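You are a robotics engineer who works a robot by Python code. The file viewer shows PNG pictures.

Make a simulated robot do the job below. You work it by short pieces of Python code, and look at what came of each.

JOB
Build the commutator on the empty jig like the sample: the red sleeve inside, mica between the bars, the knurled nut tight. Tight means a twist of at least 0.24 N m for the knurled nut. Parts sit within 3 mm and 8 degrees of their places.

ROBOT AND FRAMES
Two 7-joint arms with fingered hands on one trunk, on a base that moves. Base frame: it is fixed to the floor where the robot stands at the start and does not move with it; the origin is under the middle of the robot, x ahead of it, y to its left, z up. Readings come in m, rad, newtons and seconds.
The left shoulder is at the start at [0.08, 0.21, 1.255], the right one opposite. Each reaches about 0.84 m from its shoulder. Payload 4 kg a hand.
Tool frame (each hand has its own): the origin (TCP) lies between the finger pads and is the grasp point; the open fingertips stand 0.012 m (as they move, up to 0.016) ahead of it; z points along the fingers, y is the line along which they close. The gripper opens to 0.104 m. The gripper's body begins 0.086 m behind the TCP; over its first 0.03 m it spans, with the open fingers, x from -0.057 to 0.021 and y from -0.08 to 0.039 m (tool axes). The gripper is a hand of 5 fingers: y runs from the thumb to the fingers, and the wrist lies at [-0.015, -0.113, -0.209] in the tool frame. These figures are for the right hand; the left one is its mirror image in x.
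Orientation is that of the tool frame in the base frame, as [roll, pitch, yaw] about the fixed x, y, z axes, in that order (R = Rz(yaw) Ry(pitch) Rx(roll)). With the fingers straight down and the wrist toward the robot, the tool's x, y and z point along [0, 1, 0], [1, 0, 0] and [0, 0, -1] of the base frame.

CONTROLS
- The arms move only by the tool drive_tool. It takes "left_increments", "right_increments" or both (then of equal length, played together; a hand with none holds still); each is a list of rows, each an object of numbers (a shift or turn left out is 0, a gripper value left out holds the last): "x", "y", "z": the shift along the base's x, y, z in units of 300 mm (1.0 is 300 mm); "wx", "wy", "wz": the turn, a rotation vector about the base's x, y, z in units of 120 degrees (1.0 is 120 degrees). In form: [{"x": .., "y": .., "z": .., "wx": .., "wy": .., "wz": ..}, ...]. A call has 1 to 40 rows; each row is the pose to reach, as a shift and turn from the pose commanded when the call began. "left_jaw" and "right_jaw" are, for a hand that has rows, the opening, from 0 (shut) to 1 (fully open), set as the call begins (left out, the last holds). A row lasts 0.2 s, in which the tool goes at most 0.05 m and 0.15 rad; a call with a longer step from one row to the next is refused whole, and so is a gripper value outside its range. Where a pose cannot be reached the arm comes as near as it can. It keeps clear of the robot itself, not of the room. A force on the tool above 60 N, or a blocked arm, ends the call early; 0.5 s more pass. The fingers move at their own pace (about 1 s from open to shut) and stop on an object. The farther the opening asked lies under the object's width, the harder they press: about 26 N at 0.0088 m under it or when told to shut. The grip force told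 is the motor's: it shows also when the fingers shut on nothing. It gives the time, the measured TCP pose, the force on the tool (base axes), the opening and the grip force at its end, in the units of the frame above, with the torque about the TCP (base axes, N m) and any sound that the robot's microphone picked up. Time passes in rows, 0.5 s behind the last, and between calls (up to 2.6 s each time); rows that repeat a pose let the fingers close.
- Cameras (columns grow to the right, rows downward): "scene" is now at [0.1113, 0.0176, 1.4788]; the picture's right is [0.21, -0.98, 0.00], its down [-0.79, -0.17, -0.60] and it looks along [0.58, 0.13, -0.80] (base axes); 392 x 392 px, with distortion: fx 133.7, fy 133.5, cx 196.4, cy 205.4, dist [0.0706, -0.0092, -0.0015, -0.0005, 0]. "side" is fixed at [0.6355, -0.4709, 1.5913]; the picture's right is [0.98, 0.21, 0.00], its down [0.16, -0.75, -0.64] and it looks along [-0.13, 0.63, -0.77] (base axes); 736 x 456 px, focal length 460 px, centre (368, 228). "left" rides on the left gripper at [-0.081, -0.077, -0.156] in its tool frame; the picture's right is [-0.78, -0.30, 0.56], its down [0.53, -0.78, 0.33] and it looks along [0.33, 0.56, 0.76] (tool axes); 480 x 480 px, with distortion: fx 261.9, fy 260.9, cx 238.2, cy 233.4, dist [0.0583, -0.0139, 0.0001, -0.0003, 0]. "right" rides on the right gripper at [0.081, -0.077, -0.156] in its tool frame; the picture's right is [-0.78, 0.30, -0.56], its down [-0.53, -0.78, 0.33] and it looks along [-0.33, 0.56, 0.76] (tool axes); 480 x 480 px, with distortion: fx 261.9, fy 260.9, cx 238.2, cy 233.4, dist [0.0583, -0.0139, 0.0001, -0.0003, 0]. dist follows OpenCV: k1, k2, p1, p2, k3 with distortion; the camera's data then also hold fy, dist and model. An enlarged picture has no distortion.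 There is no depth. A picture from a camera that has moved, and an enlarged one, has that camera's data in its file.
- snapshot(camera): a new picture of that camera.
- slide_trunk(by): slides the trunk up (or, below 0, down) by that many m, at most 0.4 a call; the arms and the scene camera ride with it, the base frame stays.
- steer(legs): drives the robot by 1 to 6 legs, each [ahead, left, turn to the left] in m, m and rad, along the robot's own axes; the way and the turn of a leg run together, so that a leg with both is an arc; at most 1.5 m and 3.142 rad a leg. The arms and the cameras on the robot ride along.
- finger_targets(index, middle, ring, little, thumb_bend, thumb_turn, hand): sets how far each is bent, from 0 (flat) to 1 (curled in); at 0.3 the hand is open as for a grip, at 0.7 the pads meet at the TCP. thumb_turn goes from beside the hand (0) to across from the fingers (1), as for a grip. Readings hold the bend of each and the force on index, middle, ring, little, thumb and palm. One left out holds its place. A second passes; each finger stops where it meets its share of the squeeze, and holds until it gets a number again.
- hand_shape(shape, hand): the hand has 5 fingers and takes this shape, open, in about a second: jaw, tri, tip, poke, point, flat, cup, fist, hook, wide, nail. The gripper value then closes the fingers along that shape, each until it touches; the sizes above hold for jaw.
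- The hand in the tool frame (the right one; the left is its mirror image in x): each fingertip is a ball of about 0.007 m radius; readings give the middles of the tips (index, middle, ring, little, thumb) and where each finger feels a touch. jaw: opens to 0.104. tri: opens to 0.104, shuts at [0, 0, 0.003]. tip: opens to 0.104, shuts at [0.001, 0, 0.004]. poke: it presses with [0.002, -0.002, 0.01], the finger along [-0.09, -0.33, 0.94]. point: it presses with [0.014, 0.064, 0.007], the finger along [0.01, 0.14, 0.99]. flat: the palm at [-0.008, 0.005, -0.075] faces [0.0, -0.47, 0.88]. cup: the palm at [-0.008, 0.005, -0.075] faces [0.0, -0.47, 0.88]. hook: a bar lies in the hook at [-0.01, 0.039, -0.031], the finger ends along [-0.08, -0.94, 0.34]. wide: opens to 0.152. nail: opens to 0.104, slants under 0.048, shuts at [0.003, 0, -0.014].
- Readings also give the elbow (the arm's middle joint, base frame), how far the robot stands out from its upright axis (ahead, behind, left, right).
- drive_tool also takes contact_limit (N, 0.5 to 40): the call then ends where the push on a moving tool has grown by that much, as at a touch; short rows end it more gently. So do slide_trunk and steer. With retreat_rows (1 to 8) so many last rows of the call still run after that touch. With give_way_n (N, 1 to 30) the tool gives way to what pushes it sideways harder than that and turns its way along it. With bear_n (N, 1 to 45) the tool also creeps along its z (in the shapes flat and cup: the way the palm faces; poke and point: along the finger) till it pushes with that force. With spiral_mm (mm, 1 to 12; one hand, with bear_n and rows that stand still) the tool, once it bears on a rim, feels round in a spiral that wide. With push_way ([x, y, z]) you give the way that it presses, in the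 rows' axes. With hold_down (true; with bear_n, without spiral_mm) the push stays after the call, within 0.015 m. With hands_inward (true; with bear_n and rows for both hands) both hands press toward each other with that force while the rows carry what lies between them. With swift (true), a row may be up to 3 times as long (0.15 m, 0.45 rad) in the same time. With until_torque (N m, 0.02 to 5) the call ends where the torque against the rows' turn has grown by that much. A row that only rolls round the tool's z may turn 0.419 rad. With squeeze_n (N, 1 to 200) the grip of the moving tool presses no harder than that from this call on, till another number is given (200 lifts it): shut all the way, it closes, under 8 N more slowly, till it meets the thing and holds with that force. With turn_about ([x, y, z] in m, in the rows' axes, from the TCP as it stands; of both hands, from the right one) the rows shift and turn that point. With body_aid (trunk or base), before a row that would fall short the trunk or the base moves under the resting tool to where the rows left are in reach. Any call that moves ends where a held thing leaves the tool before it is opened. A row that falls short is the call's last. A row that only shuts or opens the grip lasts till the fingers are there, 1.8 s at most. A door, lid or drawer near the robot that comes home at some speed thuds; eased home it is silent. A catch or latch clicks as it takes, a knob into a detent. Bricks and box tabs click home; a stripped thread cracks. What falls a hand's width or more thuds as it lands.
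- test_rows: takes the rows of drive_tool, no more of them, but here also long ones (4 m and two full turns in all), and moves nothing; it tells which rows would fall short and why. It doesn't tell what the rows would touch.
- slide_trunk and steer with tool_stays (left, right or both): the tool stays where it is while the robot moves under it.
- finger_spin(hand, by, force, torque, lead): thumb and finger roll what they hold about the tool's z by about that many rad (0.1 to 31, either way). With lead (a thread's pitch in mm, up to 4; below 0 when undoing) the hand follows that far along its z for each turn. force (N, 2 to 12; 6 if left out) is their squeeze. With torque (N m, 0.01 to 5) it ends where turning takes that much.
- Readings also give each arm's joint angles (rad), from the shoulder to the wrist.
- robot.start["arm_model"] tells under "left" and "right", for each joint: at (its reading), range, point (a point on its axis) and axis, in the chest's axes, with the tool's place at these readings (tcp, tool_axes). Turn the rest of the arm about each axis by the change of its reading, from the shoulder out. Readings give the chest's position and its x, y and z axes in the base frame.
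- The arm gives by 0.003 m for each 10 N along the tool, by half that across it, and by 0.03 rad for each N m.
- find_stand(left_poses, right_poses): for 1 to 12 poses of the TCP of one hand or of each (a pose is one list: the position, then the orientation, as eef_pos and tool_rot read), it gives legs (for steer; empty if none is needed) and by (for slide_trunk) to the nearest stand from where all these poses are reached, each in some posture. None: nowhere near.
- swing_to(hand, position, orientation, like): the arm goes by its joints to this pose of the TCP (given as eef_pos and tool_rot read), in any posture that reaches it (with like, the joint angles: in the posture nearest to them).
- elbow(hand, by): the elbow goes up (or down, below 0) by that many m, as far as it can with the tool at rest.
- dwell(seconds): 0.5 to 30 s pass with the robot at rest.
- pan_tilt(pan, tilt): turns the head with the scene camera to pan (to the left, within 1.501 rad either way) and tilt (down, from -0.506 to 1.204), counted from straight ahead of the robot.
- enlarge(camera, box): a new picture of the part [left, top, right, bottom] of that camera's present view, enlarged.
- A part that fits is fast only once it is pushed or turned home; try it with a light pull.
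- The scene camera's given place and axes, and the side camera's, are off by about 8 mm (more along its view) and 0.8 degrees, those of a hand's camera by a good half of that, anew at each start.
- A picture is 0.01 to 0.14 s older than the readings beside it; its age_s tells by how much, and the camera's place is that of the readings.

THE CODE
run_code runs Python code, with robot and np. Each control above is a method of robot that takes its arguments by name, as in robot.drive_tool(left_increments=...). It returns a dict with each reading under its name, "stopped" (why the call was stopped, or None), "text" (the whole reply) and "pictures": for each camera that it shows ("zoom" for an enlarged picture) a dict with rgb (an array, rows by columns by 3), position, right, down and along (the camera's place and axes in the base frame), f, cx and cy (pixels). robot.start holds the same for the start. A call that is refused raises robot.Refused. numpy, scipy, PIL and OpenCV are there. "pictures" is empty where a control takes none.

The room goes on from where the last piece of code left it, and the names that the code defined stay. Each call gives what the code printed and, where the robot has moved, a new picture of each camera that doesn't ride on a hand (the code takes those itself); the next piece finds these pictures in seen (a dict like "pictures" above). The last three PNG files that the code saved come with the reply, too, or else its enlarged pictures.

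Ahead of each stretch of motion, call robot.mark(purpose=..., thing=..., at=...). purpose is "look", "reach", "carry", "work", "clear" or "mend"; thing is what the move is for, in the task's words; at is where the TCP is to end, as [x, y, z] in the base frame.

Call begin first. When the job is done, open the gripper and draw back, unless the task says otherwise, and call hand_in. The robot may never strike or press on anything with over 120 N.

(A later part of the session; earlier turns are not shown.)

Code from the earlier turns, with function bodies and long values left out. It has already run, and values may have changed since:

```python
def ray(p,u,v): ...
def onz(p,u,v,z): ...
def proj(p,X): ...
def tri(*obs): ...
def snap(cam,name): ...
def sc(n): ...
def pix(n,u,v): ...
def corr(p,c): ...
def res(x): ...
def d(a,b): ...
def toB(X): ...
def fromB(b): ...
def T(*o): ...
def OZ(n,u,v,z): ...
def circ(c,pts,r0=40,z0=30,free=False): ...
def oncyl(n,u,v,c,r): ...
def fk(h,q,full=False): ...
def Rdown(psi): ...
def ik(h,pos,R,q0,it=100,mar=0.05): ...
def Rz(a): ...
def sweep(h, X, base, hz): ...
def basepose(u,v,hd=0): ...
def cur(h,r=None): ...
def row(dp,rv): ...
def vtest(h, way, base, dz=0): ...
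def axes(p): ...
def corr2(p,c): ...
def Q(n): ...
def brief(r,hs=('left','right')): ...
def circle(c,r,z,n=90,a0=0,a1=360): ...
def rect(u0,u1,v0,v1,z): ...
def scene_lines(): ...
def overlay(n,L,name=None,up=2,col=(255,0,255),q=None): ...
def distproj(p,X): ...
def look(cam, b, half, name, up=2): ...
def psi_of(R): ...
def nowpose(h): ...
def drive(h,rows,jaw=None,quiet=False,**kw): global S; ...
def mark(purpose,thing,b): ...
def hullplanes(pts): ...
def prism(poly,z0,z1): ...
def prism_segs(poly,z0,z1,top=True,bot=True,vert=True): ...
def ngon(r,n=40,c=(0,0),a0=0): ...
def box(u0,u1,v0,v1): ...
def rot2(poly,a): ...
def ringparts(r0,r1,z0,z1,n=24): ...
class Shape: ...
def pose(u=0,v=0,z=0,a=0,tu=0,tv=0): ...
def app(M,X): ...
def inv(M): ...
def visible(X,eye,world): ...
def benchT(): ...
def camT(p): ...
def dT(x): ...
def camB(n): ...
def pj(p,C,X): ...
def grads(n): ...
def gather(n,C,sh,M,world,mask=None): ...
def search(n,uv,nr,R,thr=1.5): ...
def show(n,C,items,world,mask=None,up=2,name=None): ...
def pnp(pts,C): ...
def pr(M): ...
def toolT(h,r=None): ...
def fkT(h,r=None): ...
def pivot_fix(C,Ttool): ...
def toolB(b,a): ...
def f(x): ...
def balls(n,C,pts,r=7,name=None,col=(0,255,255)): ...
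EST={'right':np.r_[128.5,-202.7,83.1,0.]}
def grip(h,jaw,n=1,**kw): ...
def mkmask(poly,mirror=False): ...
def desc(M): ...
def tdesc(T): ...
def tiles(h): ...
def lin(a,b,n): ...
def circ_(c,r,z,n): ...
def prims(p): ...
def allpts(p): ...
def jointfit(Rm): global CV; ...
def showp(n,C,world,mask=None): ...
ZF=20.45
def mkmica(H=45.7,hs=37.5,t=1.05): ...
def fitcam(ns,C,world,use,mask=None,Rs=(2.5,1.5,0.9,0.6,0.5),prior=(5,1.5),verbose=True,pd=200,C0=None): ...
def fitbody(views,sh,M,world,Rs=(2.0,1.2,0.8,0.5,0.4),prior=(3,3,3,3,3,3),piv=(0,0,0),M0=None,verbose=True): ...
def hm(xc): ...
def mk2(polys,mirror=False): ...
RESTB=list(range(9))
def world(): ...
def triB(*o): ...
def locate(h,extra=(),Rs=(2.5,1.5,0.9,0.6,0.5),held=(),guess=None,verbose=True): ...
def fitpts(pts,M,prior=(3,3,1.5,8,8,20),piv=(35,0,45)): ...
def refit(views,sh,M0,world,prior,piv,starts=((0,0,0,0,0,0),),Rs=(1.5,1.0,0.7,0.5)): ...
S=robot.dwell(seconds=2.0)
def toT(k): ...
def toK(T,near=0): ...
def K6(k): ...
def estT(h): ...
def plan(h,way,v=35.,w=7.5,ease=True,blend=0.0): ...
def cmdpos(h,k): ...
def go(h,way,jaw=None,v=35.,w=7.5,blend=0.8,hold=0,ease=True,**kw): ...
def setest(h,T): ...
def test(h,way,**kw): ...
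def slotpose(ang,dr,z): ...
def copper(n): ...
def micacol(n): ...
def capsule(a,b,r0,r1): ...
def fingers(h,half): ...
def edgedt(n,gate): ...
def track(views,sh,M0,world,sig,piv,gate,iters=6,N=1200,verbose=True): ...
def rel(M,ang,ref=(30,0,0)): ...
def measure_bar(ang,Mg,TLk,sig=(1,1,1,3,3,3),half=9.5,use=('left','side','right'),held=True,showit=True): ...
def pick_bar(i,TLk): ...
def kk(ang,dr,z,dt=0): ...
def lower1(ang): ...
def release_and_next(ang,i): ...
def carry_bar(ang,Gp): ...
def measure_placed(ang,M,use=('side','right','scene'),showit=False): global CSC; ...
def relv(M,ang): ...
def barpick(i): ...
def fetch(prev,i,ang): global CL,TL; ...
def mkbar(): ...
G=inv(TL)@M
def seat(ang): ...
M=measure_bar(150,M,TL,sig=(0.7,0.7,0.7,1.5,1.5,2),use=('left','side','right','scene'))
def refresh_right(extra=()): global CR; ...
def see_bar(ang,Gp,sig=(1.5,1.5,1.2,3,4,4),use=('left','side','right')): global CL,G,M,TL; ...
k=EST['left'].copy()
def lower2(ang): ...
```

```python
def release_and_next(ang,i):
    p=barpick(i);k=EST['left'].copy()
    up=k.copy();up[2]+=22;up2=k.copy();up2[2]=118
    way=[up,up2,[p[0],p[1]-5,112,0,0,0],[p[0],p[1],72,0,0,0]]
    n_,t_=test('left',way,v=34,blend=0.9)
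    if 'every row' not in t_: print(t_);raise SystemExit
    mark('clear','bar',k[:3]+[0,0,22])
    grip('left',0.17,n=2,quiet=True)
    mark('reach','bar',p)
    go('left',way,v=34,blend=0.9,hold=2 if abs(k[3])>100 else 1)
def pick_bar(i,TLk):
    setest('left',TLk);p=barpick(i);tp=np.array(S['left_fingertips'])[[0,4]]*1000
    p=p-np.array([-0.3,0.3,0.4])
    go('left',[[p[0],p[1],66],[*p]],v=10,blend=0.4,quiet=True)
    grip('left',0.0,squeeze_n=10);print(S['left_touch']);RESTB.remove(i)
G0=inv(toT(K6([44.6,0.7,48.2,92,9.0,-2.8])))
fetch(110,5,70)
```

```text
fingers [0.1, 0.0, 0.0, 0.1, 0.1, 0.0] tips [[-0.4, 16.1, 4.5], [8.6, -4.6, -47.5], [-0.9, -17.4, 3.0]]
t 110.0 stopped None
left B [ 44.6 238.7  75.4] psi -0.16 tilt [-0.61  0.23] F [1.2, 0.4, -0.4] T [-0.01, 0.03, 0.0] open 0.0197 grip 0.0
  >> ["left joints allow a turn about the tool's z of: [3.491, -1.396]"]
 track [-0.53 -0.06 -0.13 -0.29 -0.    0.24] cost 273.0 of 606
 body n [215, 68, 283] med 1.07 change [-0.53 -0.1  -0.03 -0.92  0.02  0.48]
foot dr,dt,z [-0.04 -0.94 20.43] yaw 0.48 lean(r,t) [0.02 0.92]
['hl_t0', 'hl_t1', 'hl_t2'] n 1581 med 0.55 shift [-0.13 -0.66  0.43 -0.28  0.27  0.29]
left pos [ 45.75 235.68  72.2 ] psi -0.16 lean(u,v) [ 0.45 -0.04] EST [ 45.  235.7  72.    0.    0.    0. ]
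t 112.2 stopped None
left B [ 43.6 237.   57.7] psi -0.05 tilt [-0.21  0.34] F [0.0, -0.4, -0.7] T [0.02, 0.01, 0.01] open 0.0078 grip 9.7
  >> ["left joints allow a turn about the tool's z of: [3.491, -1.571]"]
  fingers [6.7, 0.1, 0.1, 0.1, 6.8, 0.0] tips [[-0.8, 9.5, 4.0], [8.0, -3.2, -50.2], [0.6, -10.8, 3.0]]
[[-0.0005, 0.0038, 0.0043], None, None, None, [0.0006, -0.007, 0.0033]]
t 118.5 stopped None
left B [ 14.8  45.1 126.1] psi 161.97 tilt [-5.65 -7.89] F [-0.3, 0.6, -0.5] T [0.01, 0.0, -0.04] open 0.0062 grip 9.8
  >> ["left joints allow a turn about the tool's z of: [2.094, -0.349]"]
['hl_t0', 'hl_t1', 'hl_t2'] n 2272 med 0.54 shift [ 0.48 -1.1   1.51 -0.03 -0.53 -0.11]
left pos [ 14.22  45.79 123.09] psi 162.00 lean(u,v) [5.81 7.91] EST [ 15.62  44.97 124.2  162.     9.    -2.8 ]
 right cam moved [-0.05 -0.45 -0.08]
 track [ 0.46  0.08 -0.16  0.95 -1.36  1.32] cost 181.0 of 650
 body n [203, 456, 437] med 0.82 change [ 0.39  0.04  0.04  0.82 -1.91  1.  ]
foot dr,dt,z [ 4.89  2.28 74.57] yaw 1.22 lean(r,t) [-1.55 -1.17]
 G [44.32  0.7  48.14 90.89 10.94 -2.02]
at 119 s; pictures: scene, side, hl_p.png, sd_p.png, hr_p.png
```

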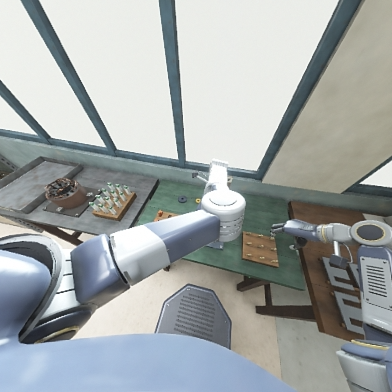

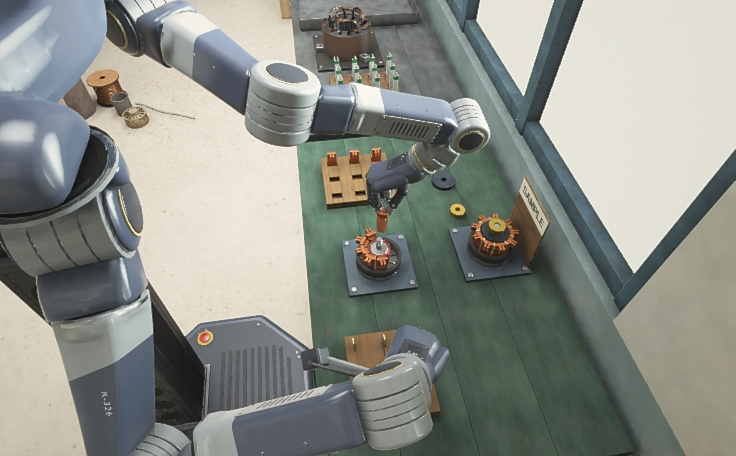

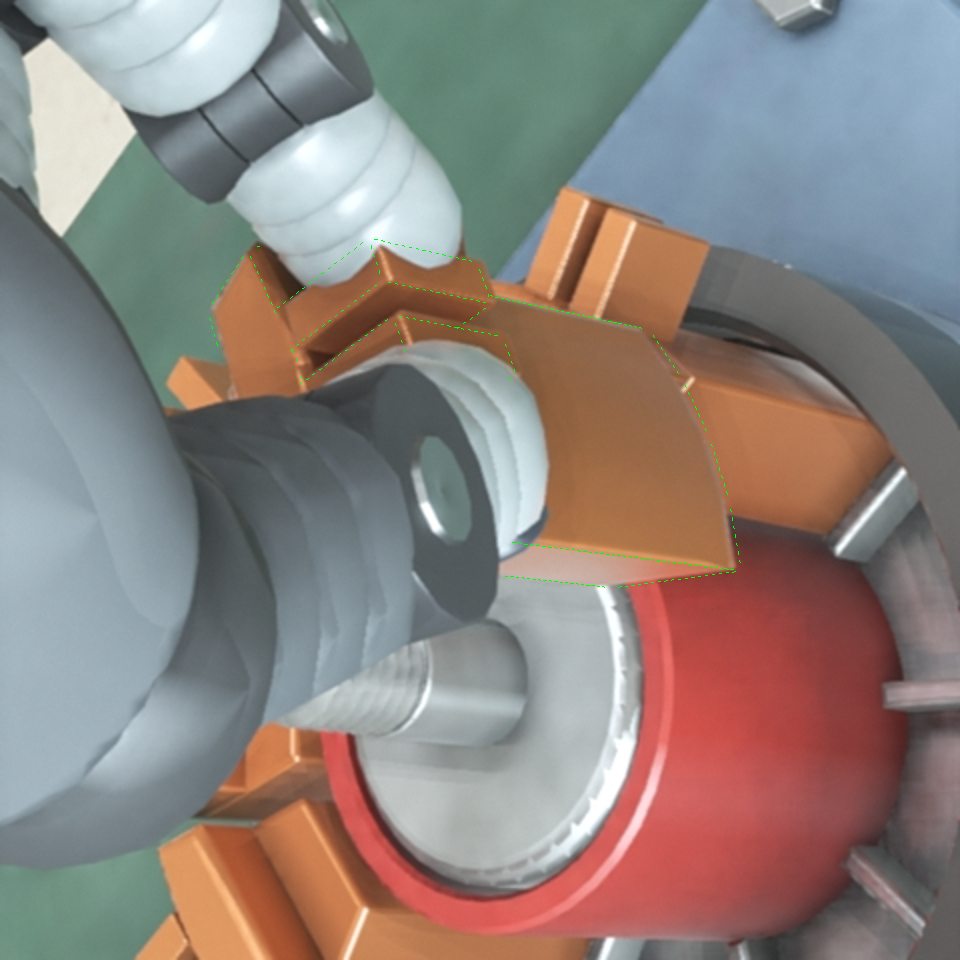

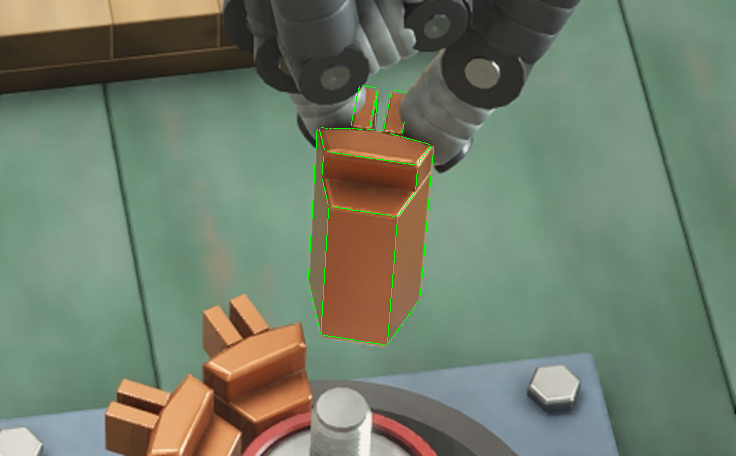

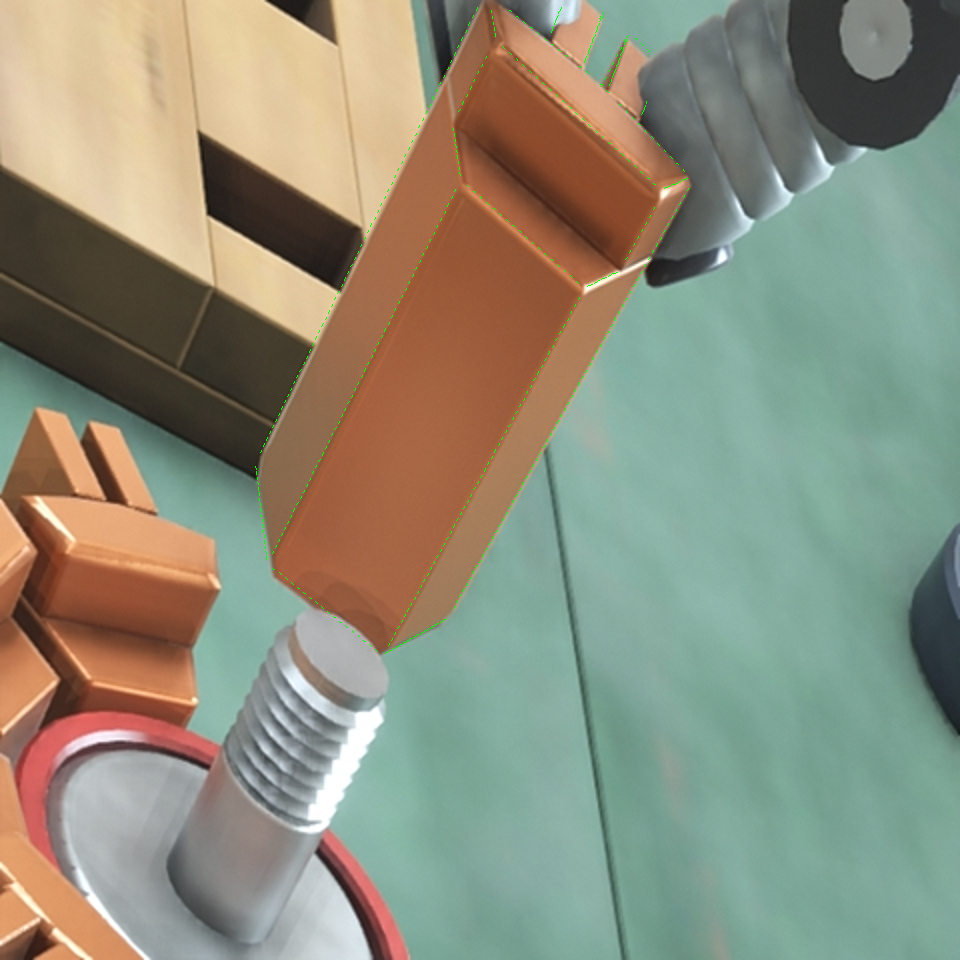

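```python
r_=test('left',[kk(70,3,72),kk(70,1.2,42),kk(70,0.3,19)],v=9,w=3);print(r_)
assert 'every row' in r_[1]
seat(70)
```

```text
(9, 'every row is in reach')
t 120.6 stopped None
left B [15.8 42.1 93.2] psi 160.36 tilt [-5.08 -9.2 ] F [0.1, 0.5, -1.6] T [0.0, -0.03, 0.0] open 0.0057 grip 9.9
  >> ["left joints allow a turn about the tool's z of: [5.411, -0.349]"]
['hl_t0', 'hl_t1', 'hl_t2'] n 1850 med 0.49 shift [-0.35  0.46 -1.25  0.25  0.44  0.04]
left pos [15.77 42.71 91.06] psi 160.40 lean(u,v) [5.27 9.27] EST [ 14.91  43.02  90.14 160.89  10.94  -2.02]
 right cam moved [0.07 0.08 0.11]
 track [ 0.49  0.34 -1.02 -0.57  0.36  1.73] cost 256.0 of 650
 body n [132, 367, 320] med 0.99 change [ 0.42  0.41 -0.7  -0.73 -0.31  1.97]
foot dr,dt,z [ 2.21 -1.58 42.06] yaw 1.66 lean(r,t) [-0.71  0.85]
 G [43.93  0.25 48.85 88.99 11.25 -2.76]
t 122.7 stopped None
left B [14.3 41.4 72. ] psi 159.03 tilt [-6.27 -9.5 ] F [-1.6, -0.2, 2.2] T [0.02, 0.02, -0.02] open 0.0058 grip 9.5
  >> ["left joints allow a turn about the tool's z of: [5.585, -0.175]"]
[-0.21, 0.79, 1.28] [8.9, 0.1, 0.1, 0.0, 8.5, 0.0]
['hl_t0', 'hl_t1', 'hl_t2'] n 1704 med 0.53 shift [-0.48  0.16 -0.39 -0.21 -0.15 -0.22]
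left pos [15.2  41.57 68.69] psi 159.05 lean(u,v) [6.58 9.5 ] EST [ 14.93  41.74  68.15 158.99  11.25  -2.76]
 right cam moved [-0.17  0.11  0.05]
 track [ 0.08  0.08  0.19 -0.19  0.32  0.19] cost 179.0 of 634
 body n [146, 244, 173] med 1.08 change [0.06 0.03 0.18 0.03 0.23 0.1 ]
foot dr,dt,z [ 0.17 -0.31 20.08] yaw 0.44 lean(r,t) [ 0.27 -0.09]
 G [43.86  0.22 48.67 88.89 11.02 -2.73]
at 123 s; pictures: scene, side, hl_p.png, sd_p.png, hr_p.png
```

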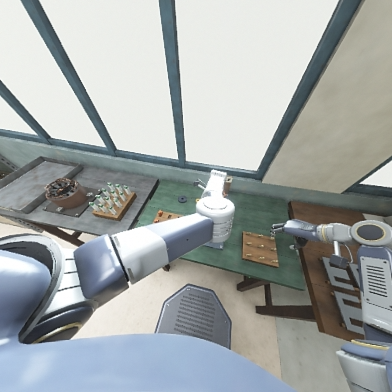

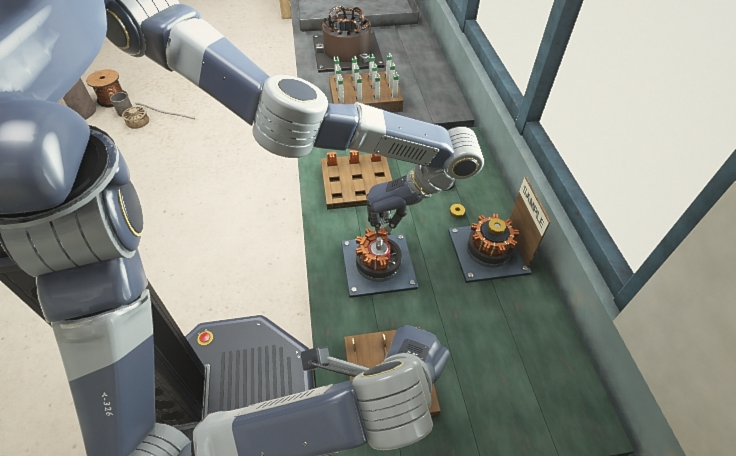

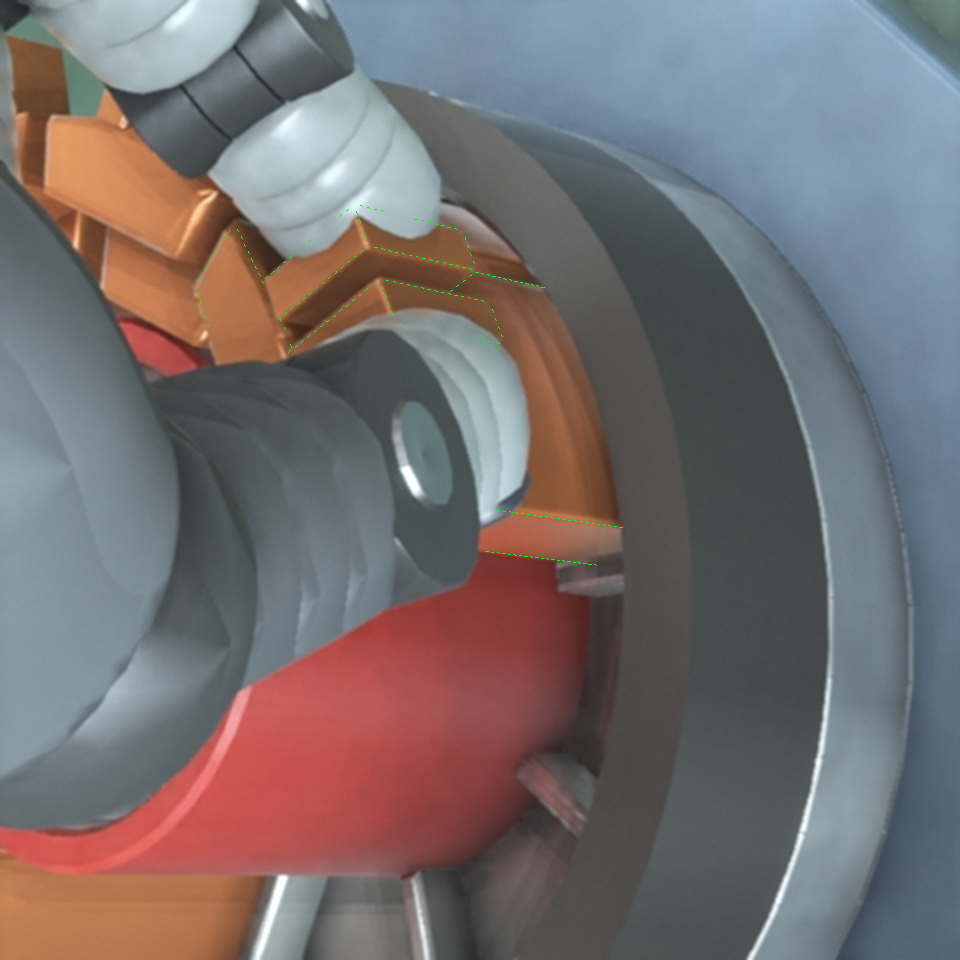

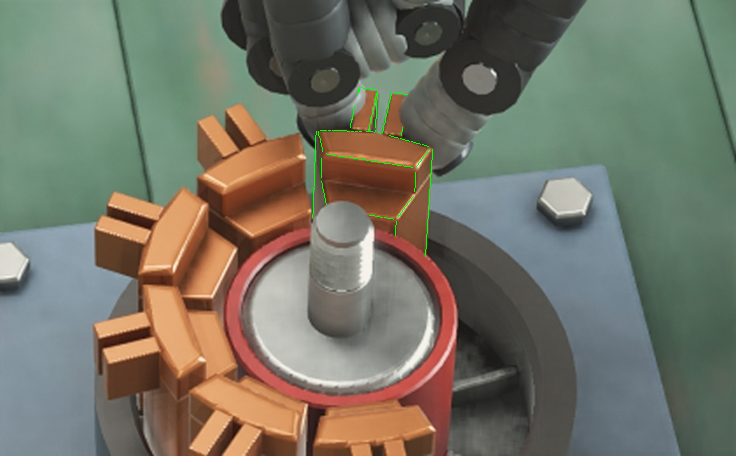

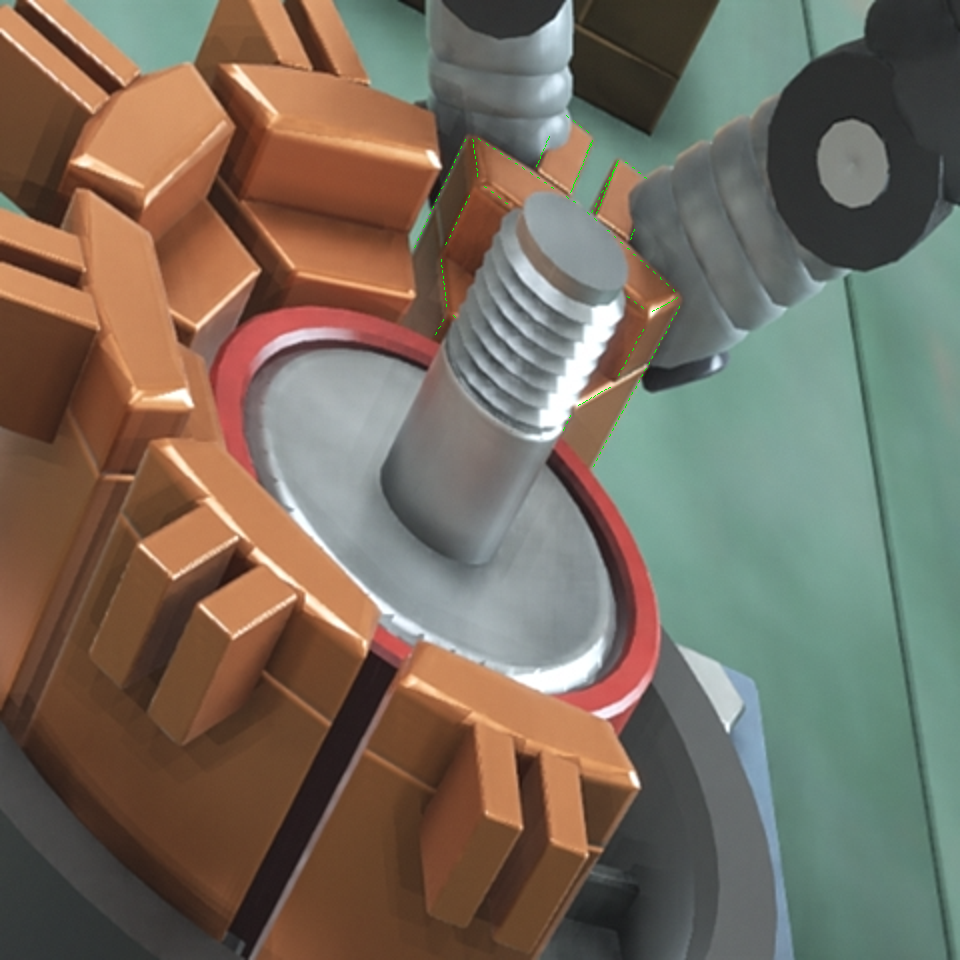

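```python
G0=inv(toT(K6([44.3,0.6,48.4,91,10.5,-2.6])))
fetch(70,8,30)
```

```text
fingers [0.0, 0.0, 0.1, 0.1, 0.0, 0.0] tips [[-0.1, 15.5, 3.9], [9.3, -2.8, -48.0], [-0.7, -17.2, 3.0]]
t 130.2 stopped None
left B [ 44.  291.7  75.1] psi -0.11 tilt [-0.21  0.23] F [-0.5, 0.4, 0.0] T [-0.01, 0.0, 0.01] open 0.0179 grip 0.1
  >> ["left joints allow a turn about the tool's z of: [2.269, -0.873]"]
 track [ 0.02 -0.27 -0.49  0.24 -0.41  0.22] cost 366.0 of 772
 body n [279, 210] med 0.91 change [-0.04 -0.28 -0.53  0.12 -0.15  0.23]
foot dr,dt,z [ 0.58 -0.23 19.88] yaw 0.23 lean(r,t) [-0.15 -0.13]
['hl_t0', 'hl_t1', 'hl_t2'] n 1270 med 0.63 shift [ 0.62 -0.15  0.08  0.04 -0.05  0.14]
left pos [ 45.01 289.94  71.66] psi -0.11 lean(u,v) [-0.02 -0.11] EST [ 45.  290.4  72.    0.    0.    0. ]
t 132.8 stopped None
left B [ 44.1 292.6  55.4] psi -0.05 tilt [-0.15  0.23] F [0.2, 0.1, -0.2] T [0.0, -0.04, -0.01] open 0.0067 grip 10.0
  >> ["left joints allow a turn about the tool's z of: [2.269, -1.047]"]
  fingers [8.9, 0.0, 0.0, 0.0, 8.7, 0.0] tips [[-1.4, 8.0, 3.9], [7.9, -3.3, -53.0], [0.4, -12.6, 2.8]]
[[-0.0017, 0.002, 0.004], None, None, None, [0.0, -0.0073, 0.0024]]
t 137.6 stopped None
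left B [ 40.   26.7 127.2] psi 120.81 tilt [-10.27  -3.38] F [0.0, 0.6, -2.2] T [0.02, -0.02, -0.02] open 0.006 grip 10.1
  >> ["left joints allow a turn about the tool's z of: [1.571, -0.349]"]
['hl_t0', 'hl_t1', 'hl_t2'] n 2524 med 0.76 shift [-0.39 -1.65  0.85 -0.12  0.   -0.03]
left pos [ 40.04  25.92 124.57] psi 120.87 lean(u,v) [10.25  3.25] EST [ 40.66  24.17 124.4  121.    10.5   -2.6 ]
 right cam moved [ 0.17 -0.   -0.03]
 track [ 0.74 -1.15  0.08  0.96  0.58  1.65] cost 189.0 of 651
 body n [220, 359, 349] med 0.93 change [ 0.76 -1.36  0.1   0.99  0.33  0.84]
foot dr,dt,z [ 3.82  0.96 76.37] yaw 0.95 lean(r,t) [ 0.36 -0.91]
 G [43.55  2.02 48.26 90.07 10.18 -1.6 ]
at 138 s; pictures: scene, side, hl_p.png, sd_p.png, hr_p.png
```

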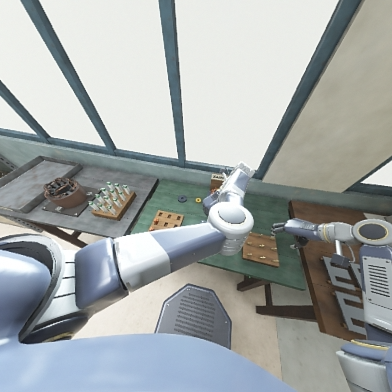

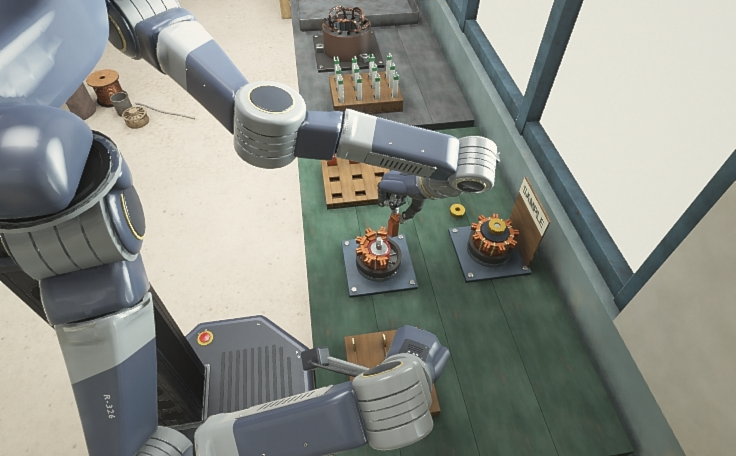

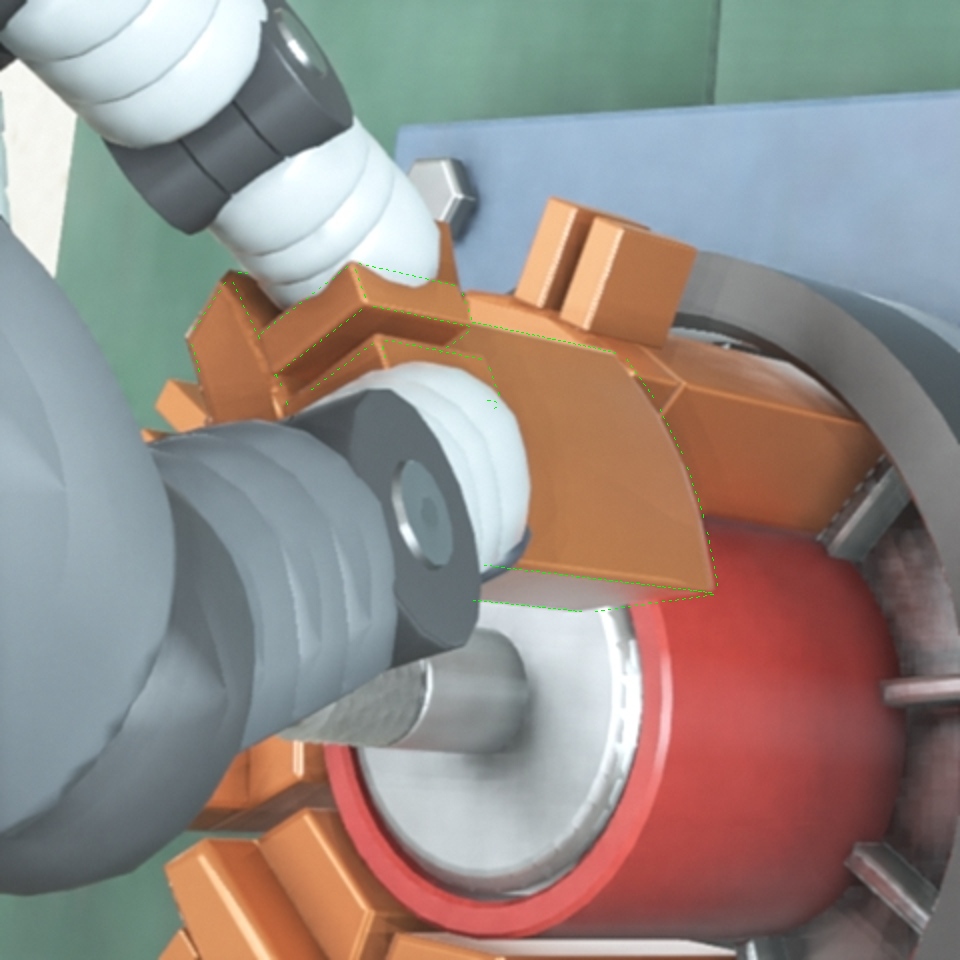

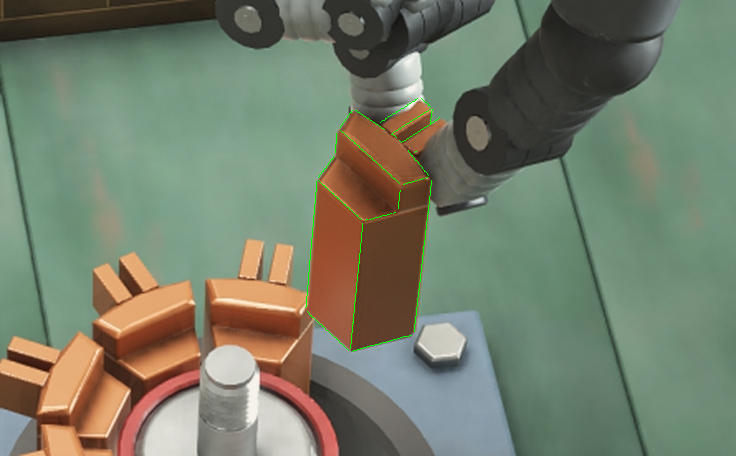

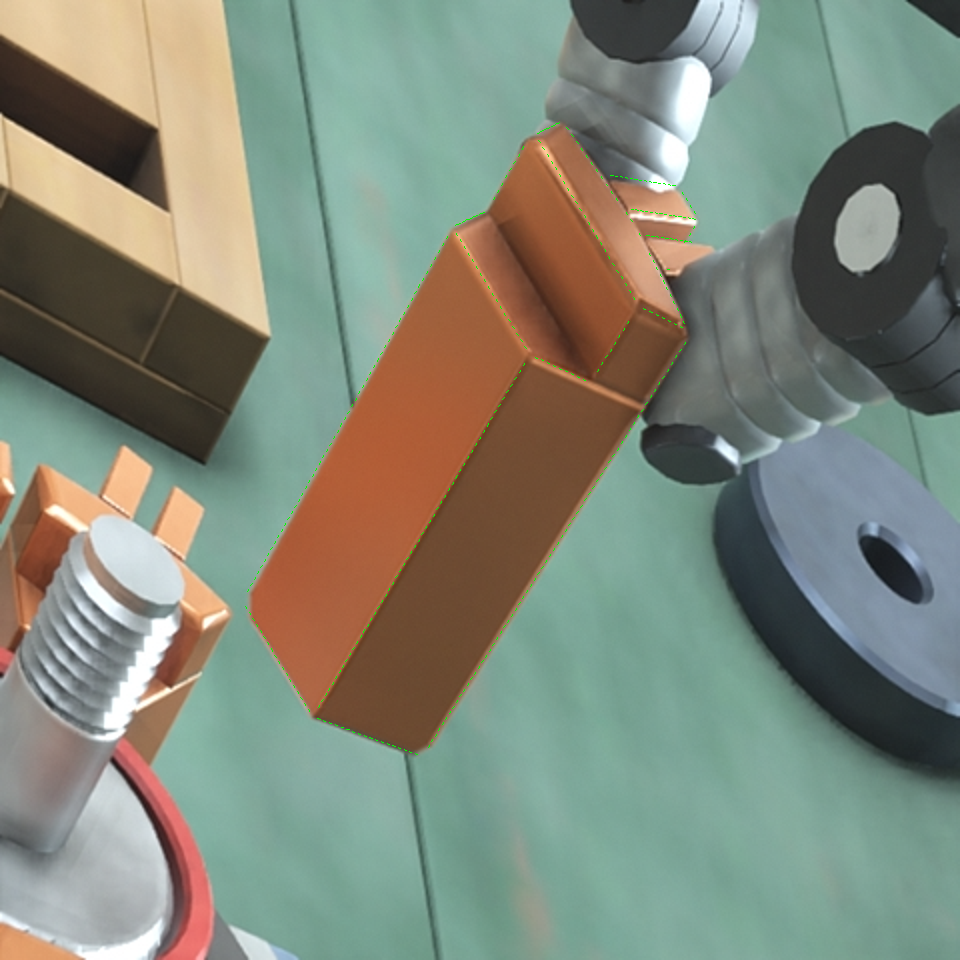

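```python
def seat2(ang):
    r_=test('left',[kk(ang,3,72),kk(ang,1.2,42),kk(ang,0.3,19)],v=9,w=3);print(r_)
    assert 'every row' in r_[1]
    seat(ang)
seat2(30)
```

```text
(8, 'every row is in reach')
t 140.1 stopped None
left B [36.8 24.1 91.5] psi 119.95 tilt [-9.18 -3.84] F [0.4, -0.2, -1.2] T [0.03, -0.03, 0.01] open 0.0059 grip 9.7
  >> ["left joints allow a turn about the tool's z of: [5.236, -0.524]"]
['hl_t0', 'hl_t1', 'hl_t2'] n 1864 med 0.65 shift [ 0.48  0.22 -0.08 -0.1   0.16 -0.08]
left pos [38.18 23.93 89.94] psi 120.01 lean(u,v) [9.38 3.74] EST [ 37.74  24.13  90.26 120.07  10.18  -1.6 ]
 right cam moved [ 0.03 -0.06 -0.09]
 track [-0.51  0.29  0.05 -0.53  0.61 -2.51] cost 200.0 of 756
 body n [231, 314, 293] med 0.91 change [-0.54  0.24  0.13 -0.51  0.52 -2.77]
foot dr,dt,z [ 0.67  0.02 41.91] yaw -2.70 lean(r,t) [0.39 0.62]
 G [43.97  1.75 48.15 92.9   9.65 -2.11]
t 142.4 stopped None
left B [36.5 24.7 70.6] psi 122.55 tilt [-9.4  -3.52] F [0.2, -0.1, -1.1] T [0.02, -0.02, -0.02] open 0.006 grip 9.9
  >> ["left joints allow a turn about the tool's z of: [1.745, -0.349]"]
[0.16, -0.12, -0.85] [9.6, 0.1, 0.0, 0.0, 9.7, 0.0]
['hl_t0', 'hl_t1', 'hl_t2'] n 1558 med 0.63 shift [-0.35 -0.54 -0.25  0.11 -0.21  0.13]
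left pos [37.42 24.11 67.99] psi 122.60 lean(u,v) [9.45 3.43] EST [ 37.55  23.71  67.45 122.9    9.65  -2.11]
 right cam moved [-0.03  0.01  0.01]
 track [ 0.06  0.04  0.19 -0.12  0.89  0.52] cost 177.0 of 673
 body n [157, 232, 219] med 1.03 change [ 0.05  0.11  0.17 -0.01  0.73  0.71]
foot dr,dt,z [-0.21  0.48 20.24] yaw 0.60 lean(r,t) [ 0.94 -0.11]
 G [43.9   1.65 47.98 92.2   8.92 -2.09]
at 142 s; pictures: scene, side, hl_p.png, sd_p.png, hr_p.png
```

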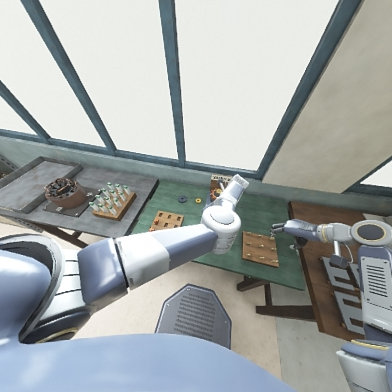

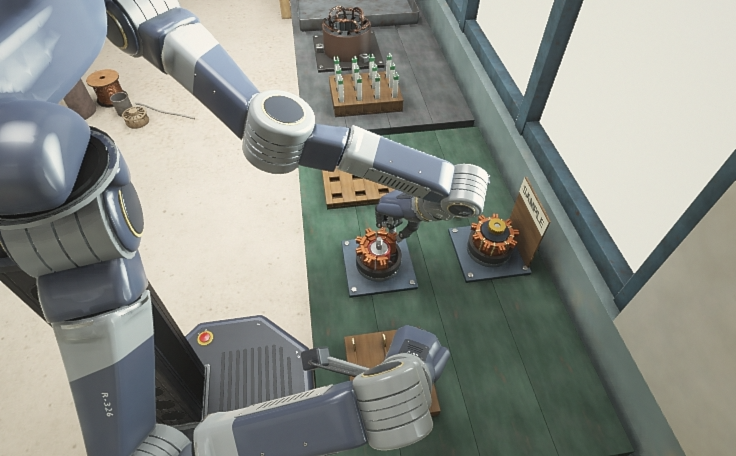

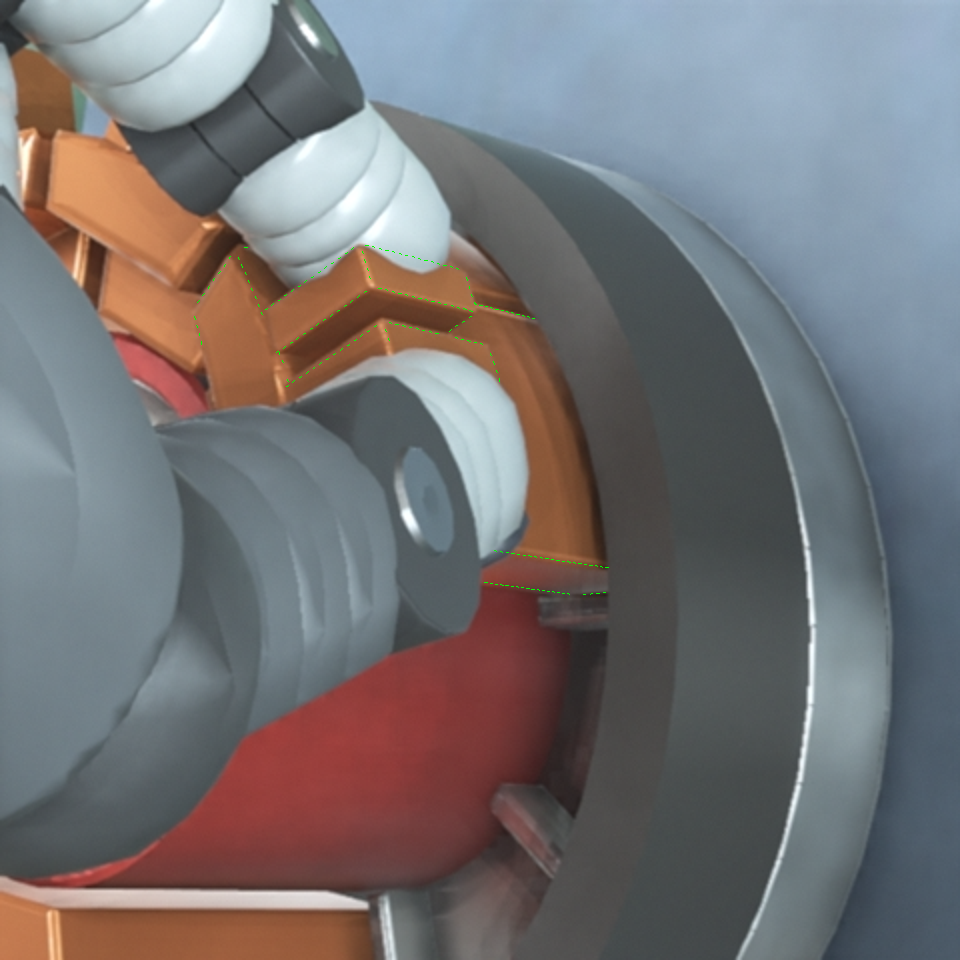

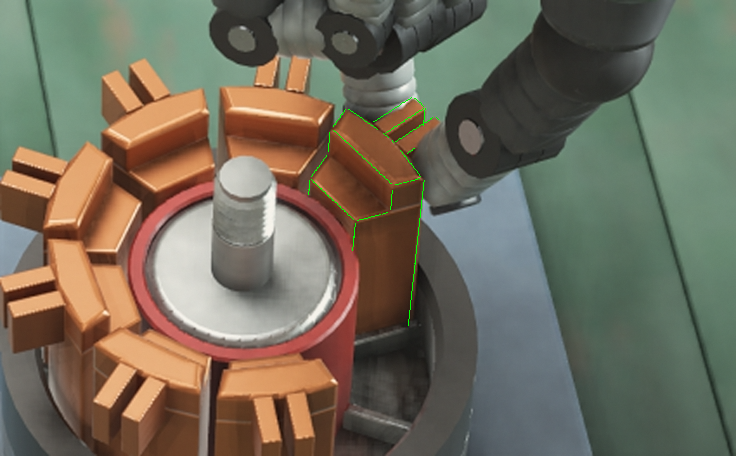

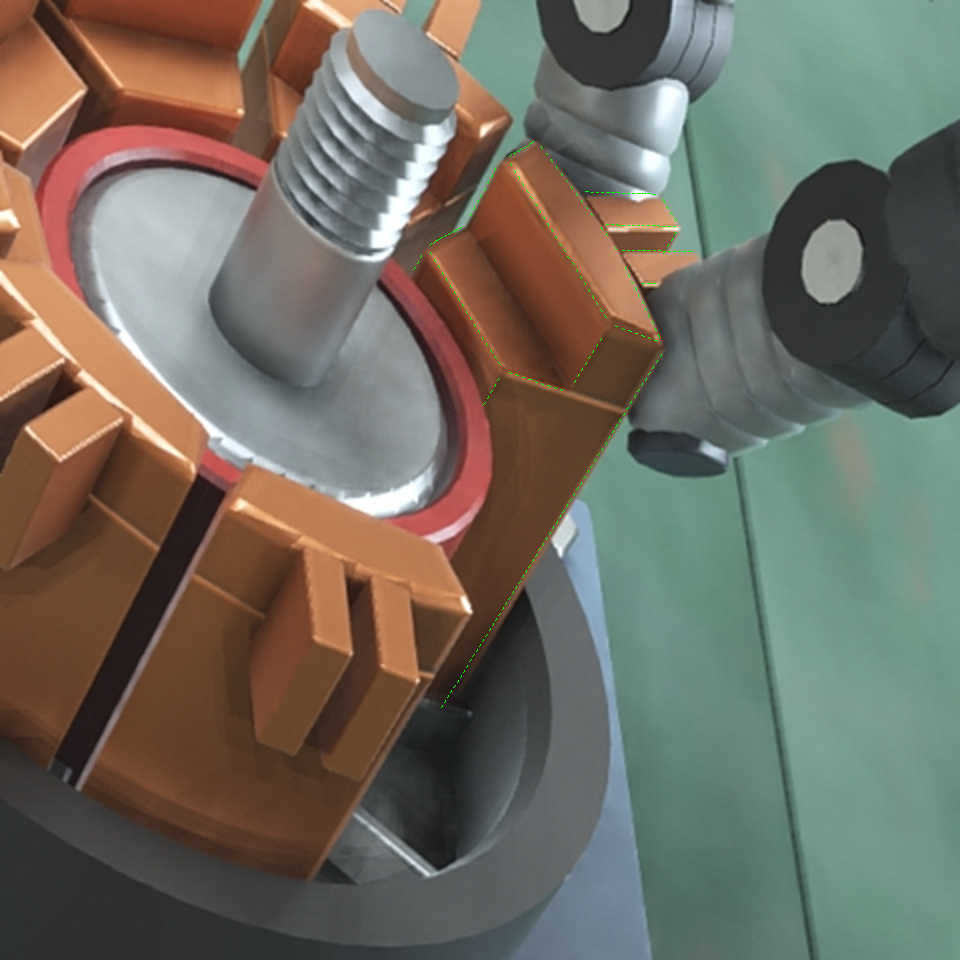

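```python
G0=inv(toT(K6([44.1,1.0,48.4,91.3,10.2,-2.3])))
fetch(30,7,-10)
```

```text
fingers [0.0, 0.0, 0.0, 0.0, 0.0, 0.1] tips [[-0.1, 15.7, 3.8], [8.8, -4.0, -47.7], [0.8, -16.8, 2.5]]
t 148.7 stopped None
left B [-11.2 290.8  72.9] psi -0.16 tilt [-0.32  0.  ] F [-0.3, 0.0, -0.1] T [-0.01, 0.03, -0.02] open 0.018 grip 0.1
  >> ["left joints allow a turn about the tool's z of: [1.92, -1.047]"]
 track [-0.35  0.28 -0.53  0.11  1.42  0.67] cost 207.0 of 815
 body n [262, 255, 207] med 0.89 change [-0.36  0.25 -0.55  0.06  1.53  0.64]
foot dr,dt,z [-1.06  0.14 20.29] yaw 0.64 lean(r,t) [ 1.53 -0.06]
['hl_t0', 'hl_t1', 'hl_t2'] n 1127 med 0.45 shift [ 2.62 -0.94  0.78  0.08  0.18  0.02]
left pos [ -9.4  288.16  70.24] psi -0.12 lean(u,v) [0.04 0.16] EST [ -9.8 290.4  72.    0.    0.    0. ]
t 151.3 stopped None
left B [-11.7 291.9  58.8] psi -0.05 tilt [-0.38  0.06] F [-0.4, 0.2, -0.3] T [0.01, -0.01, -0.05] open 0.0052 grip 10.0
  >> ["left joints allow a turn about the tool's z of: [1.92, -1.222]"]
  fingers [9.2, 0.0, 0.0, 0.1, 8.7, 0.0] tips [[-0.5, 8.3, 4.2], [9.4, -3.9, -53.2], [0.2, -12.3, 2.9]]
[[-0.0009, 0.0029, 0.0042], None, None, None, [-0.0001, -0.0071, 0.0034]]
t 155.1 stopped None
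left B [ 47.   -5.8 127.2] psi 81.02 tilt [-9.84  3.83] F [0.2, -0.1, -1.6] T [0.01, -0.03, -0.01] open 0.0051 grip 10.1
  >> ["left joints allow a turn about the tool's z of: [1.222, -0.524]"]
['hl_t0', 'hl_t1', 'hl_t2'] n 2981 med 0.79 shift [-0.14 -0.71  0.94  0.05 -0.4   0.03]
left pos [ 46.6   -6.04 124.01] psi 81.14 lean(u,v) [ 9.95 -4.08] EST [ 46.56  -7.19 124.4   81.3   10.2   -2.3 ]
 right cam moved [-0.07 -0.06  0.3 ]
 track [ 0.62 -1.35 -0.6  -0.75  1.51 -1.02] cost 182.0 of 623
 body n [212, 315, 336] med 0.98 change [ 0.55 -1.38 -0.46 -0.73  1.39 -0.95]
foot dr,dt,z [ 2.03 -0.37 75.58] yaw -0.90 lean(r,t) [1.71 0.48]
 G [43.42  2.32 48.87 92.34  8.79 -3.  ]
at 155 s; pictures: scene, side, hl_p.png, sd_p.png, hr_p.png
```

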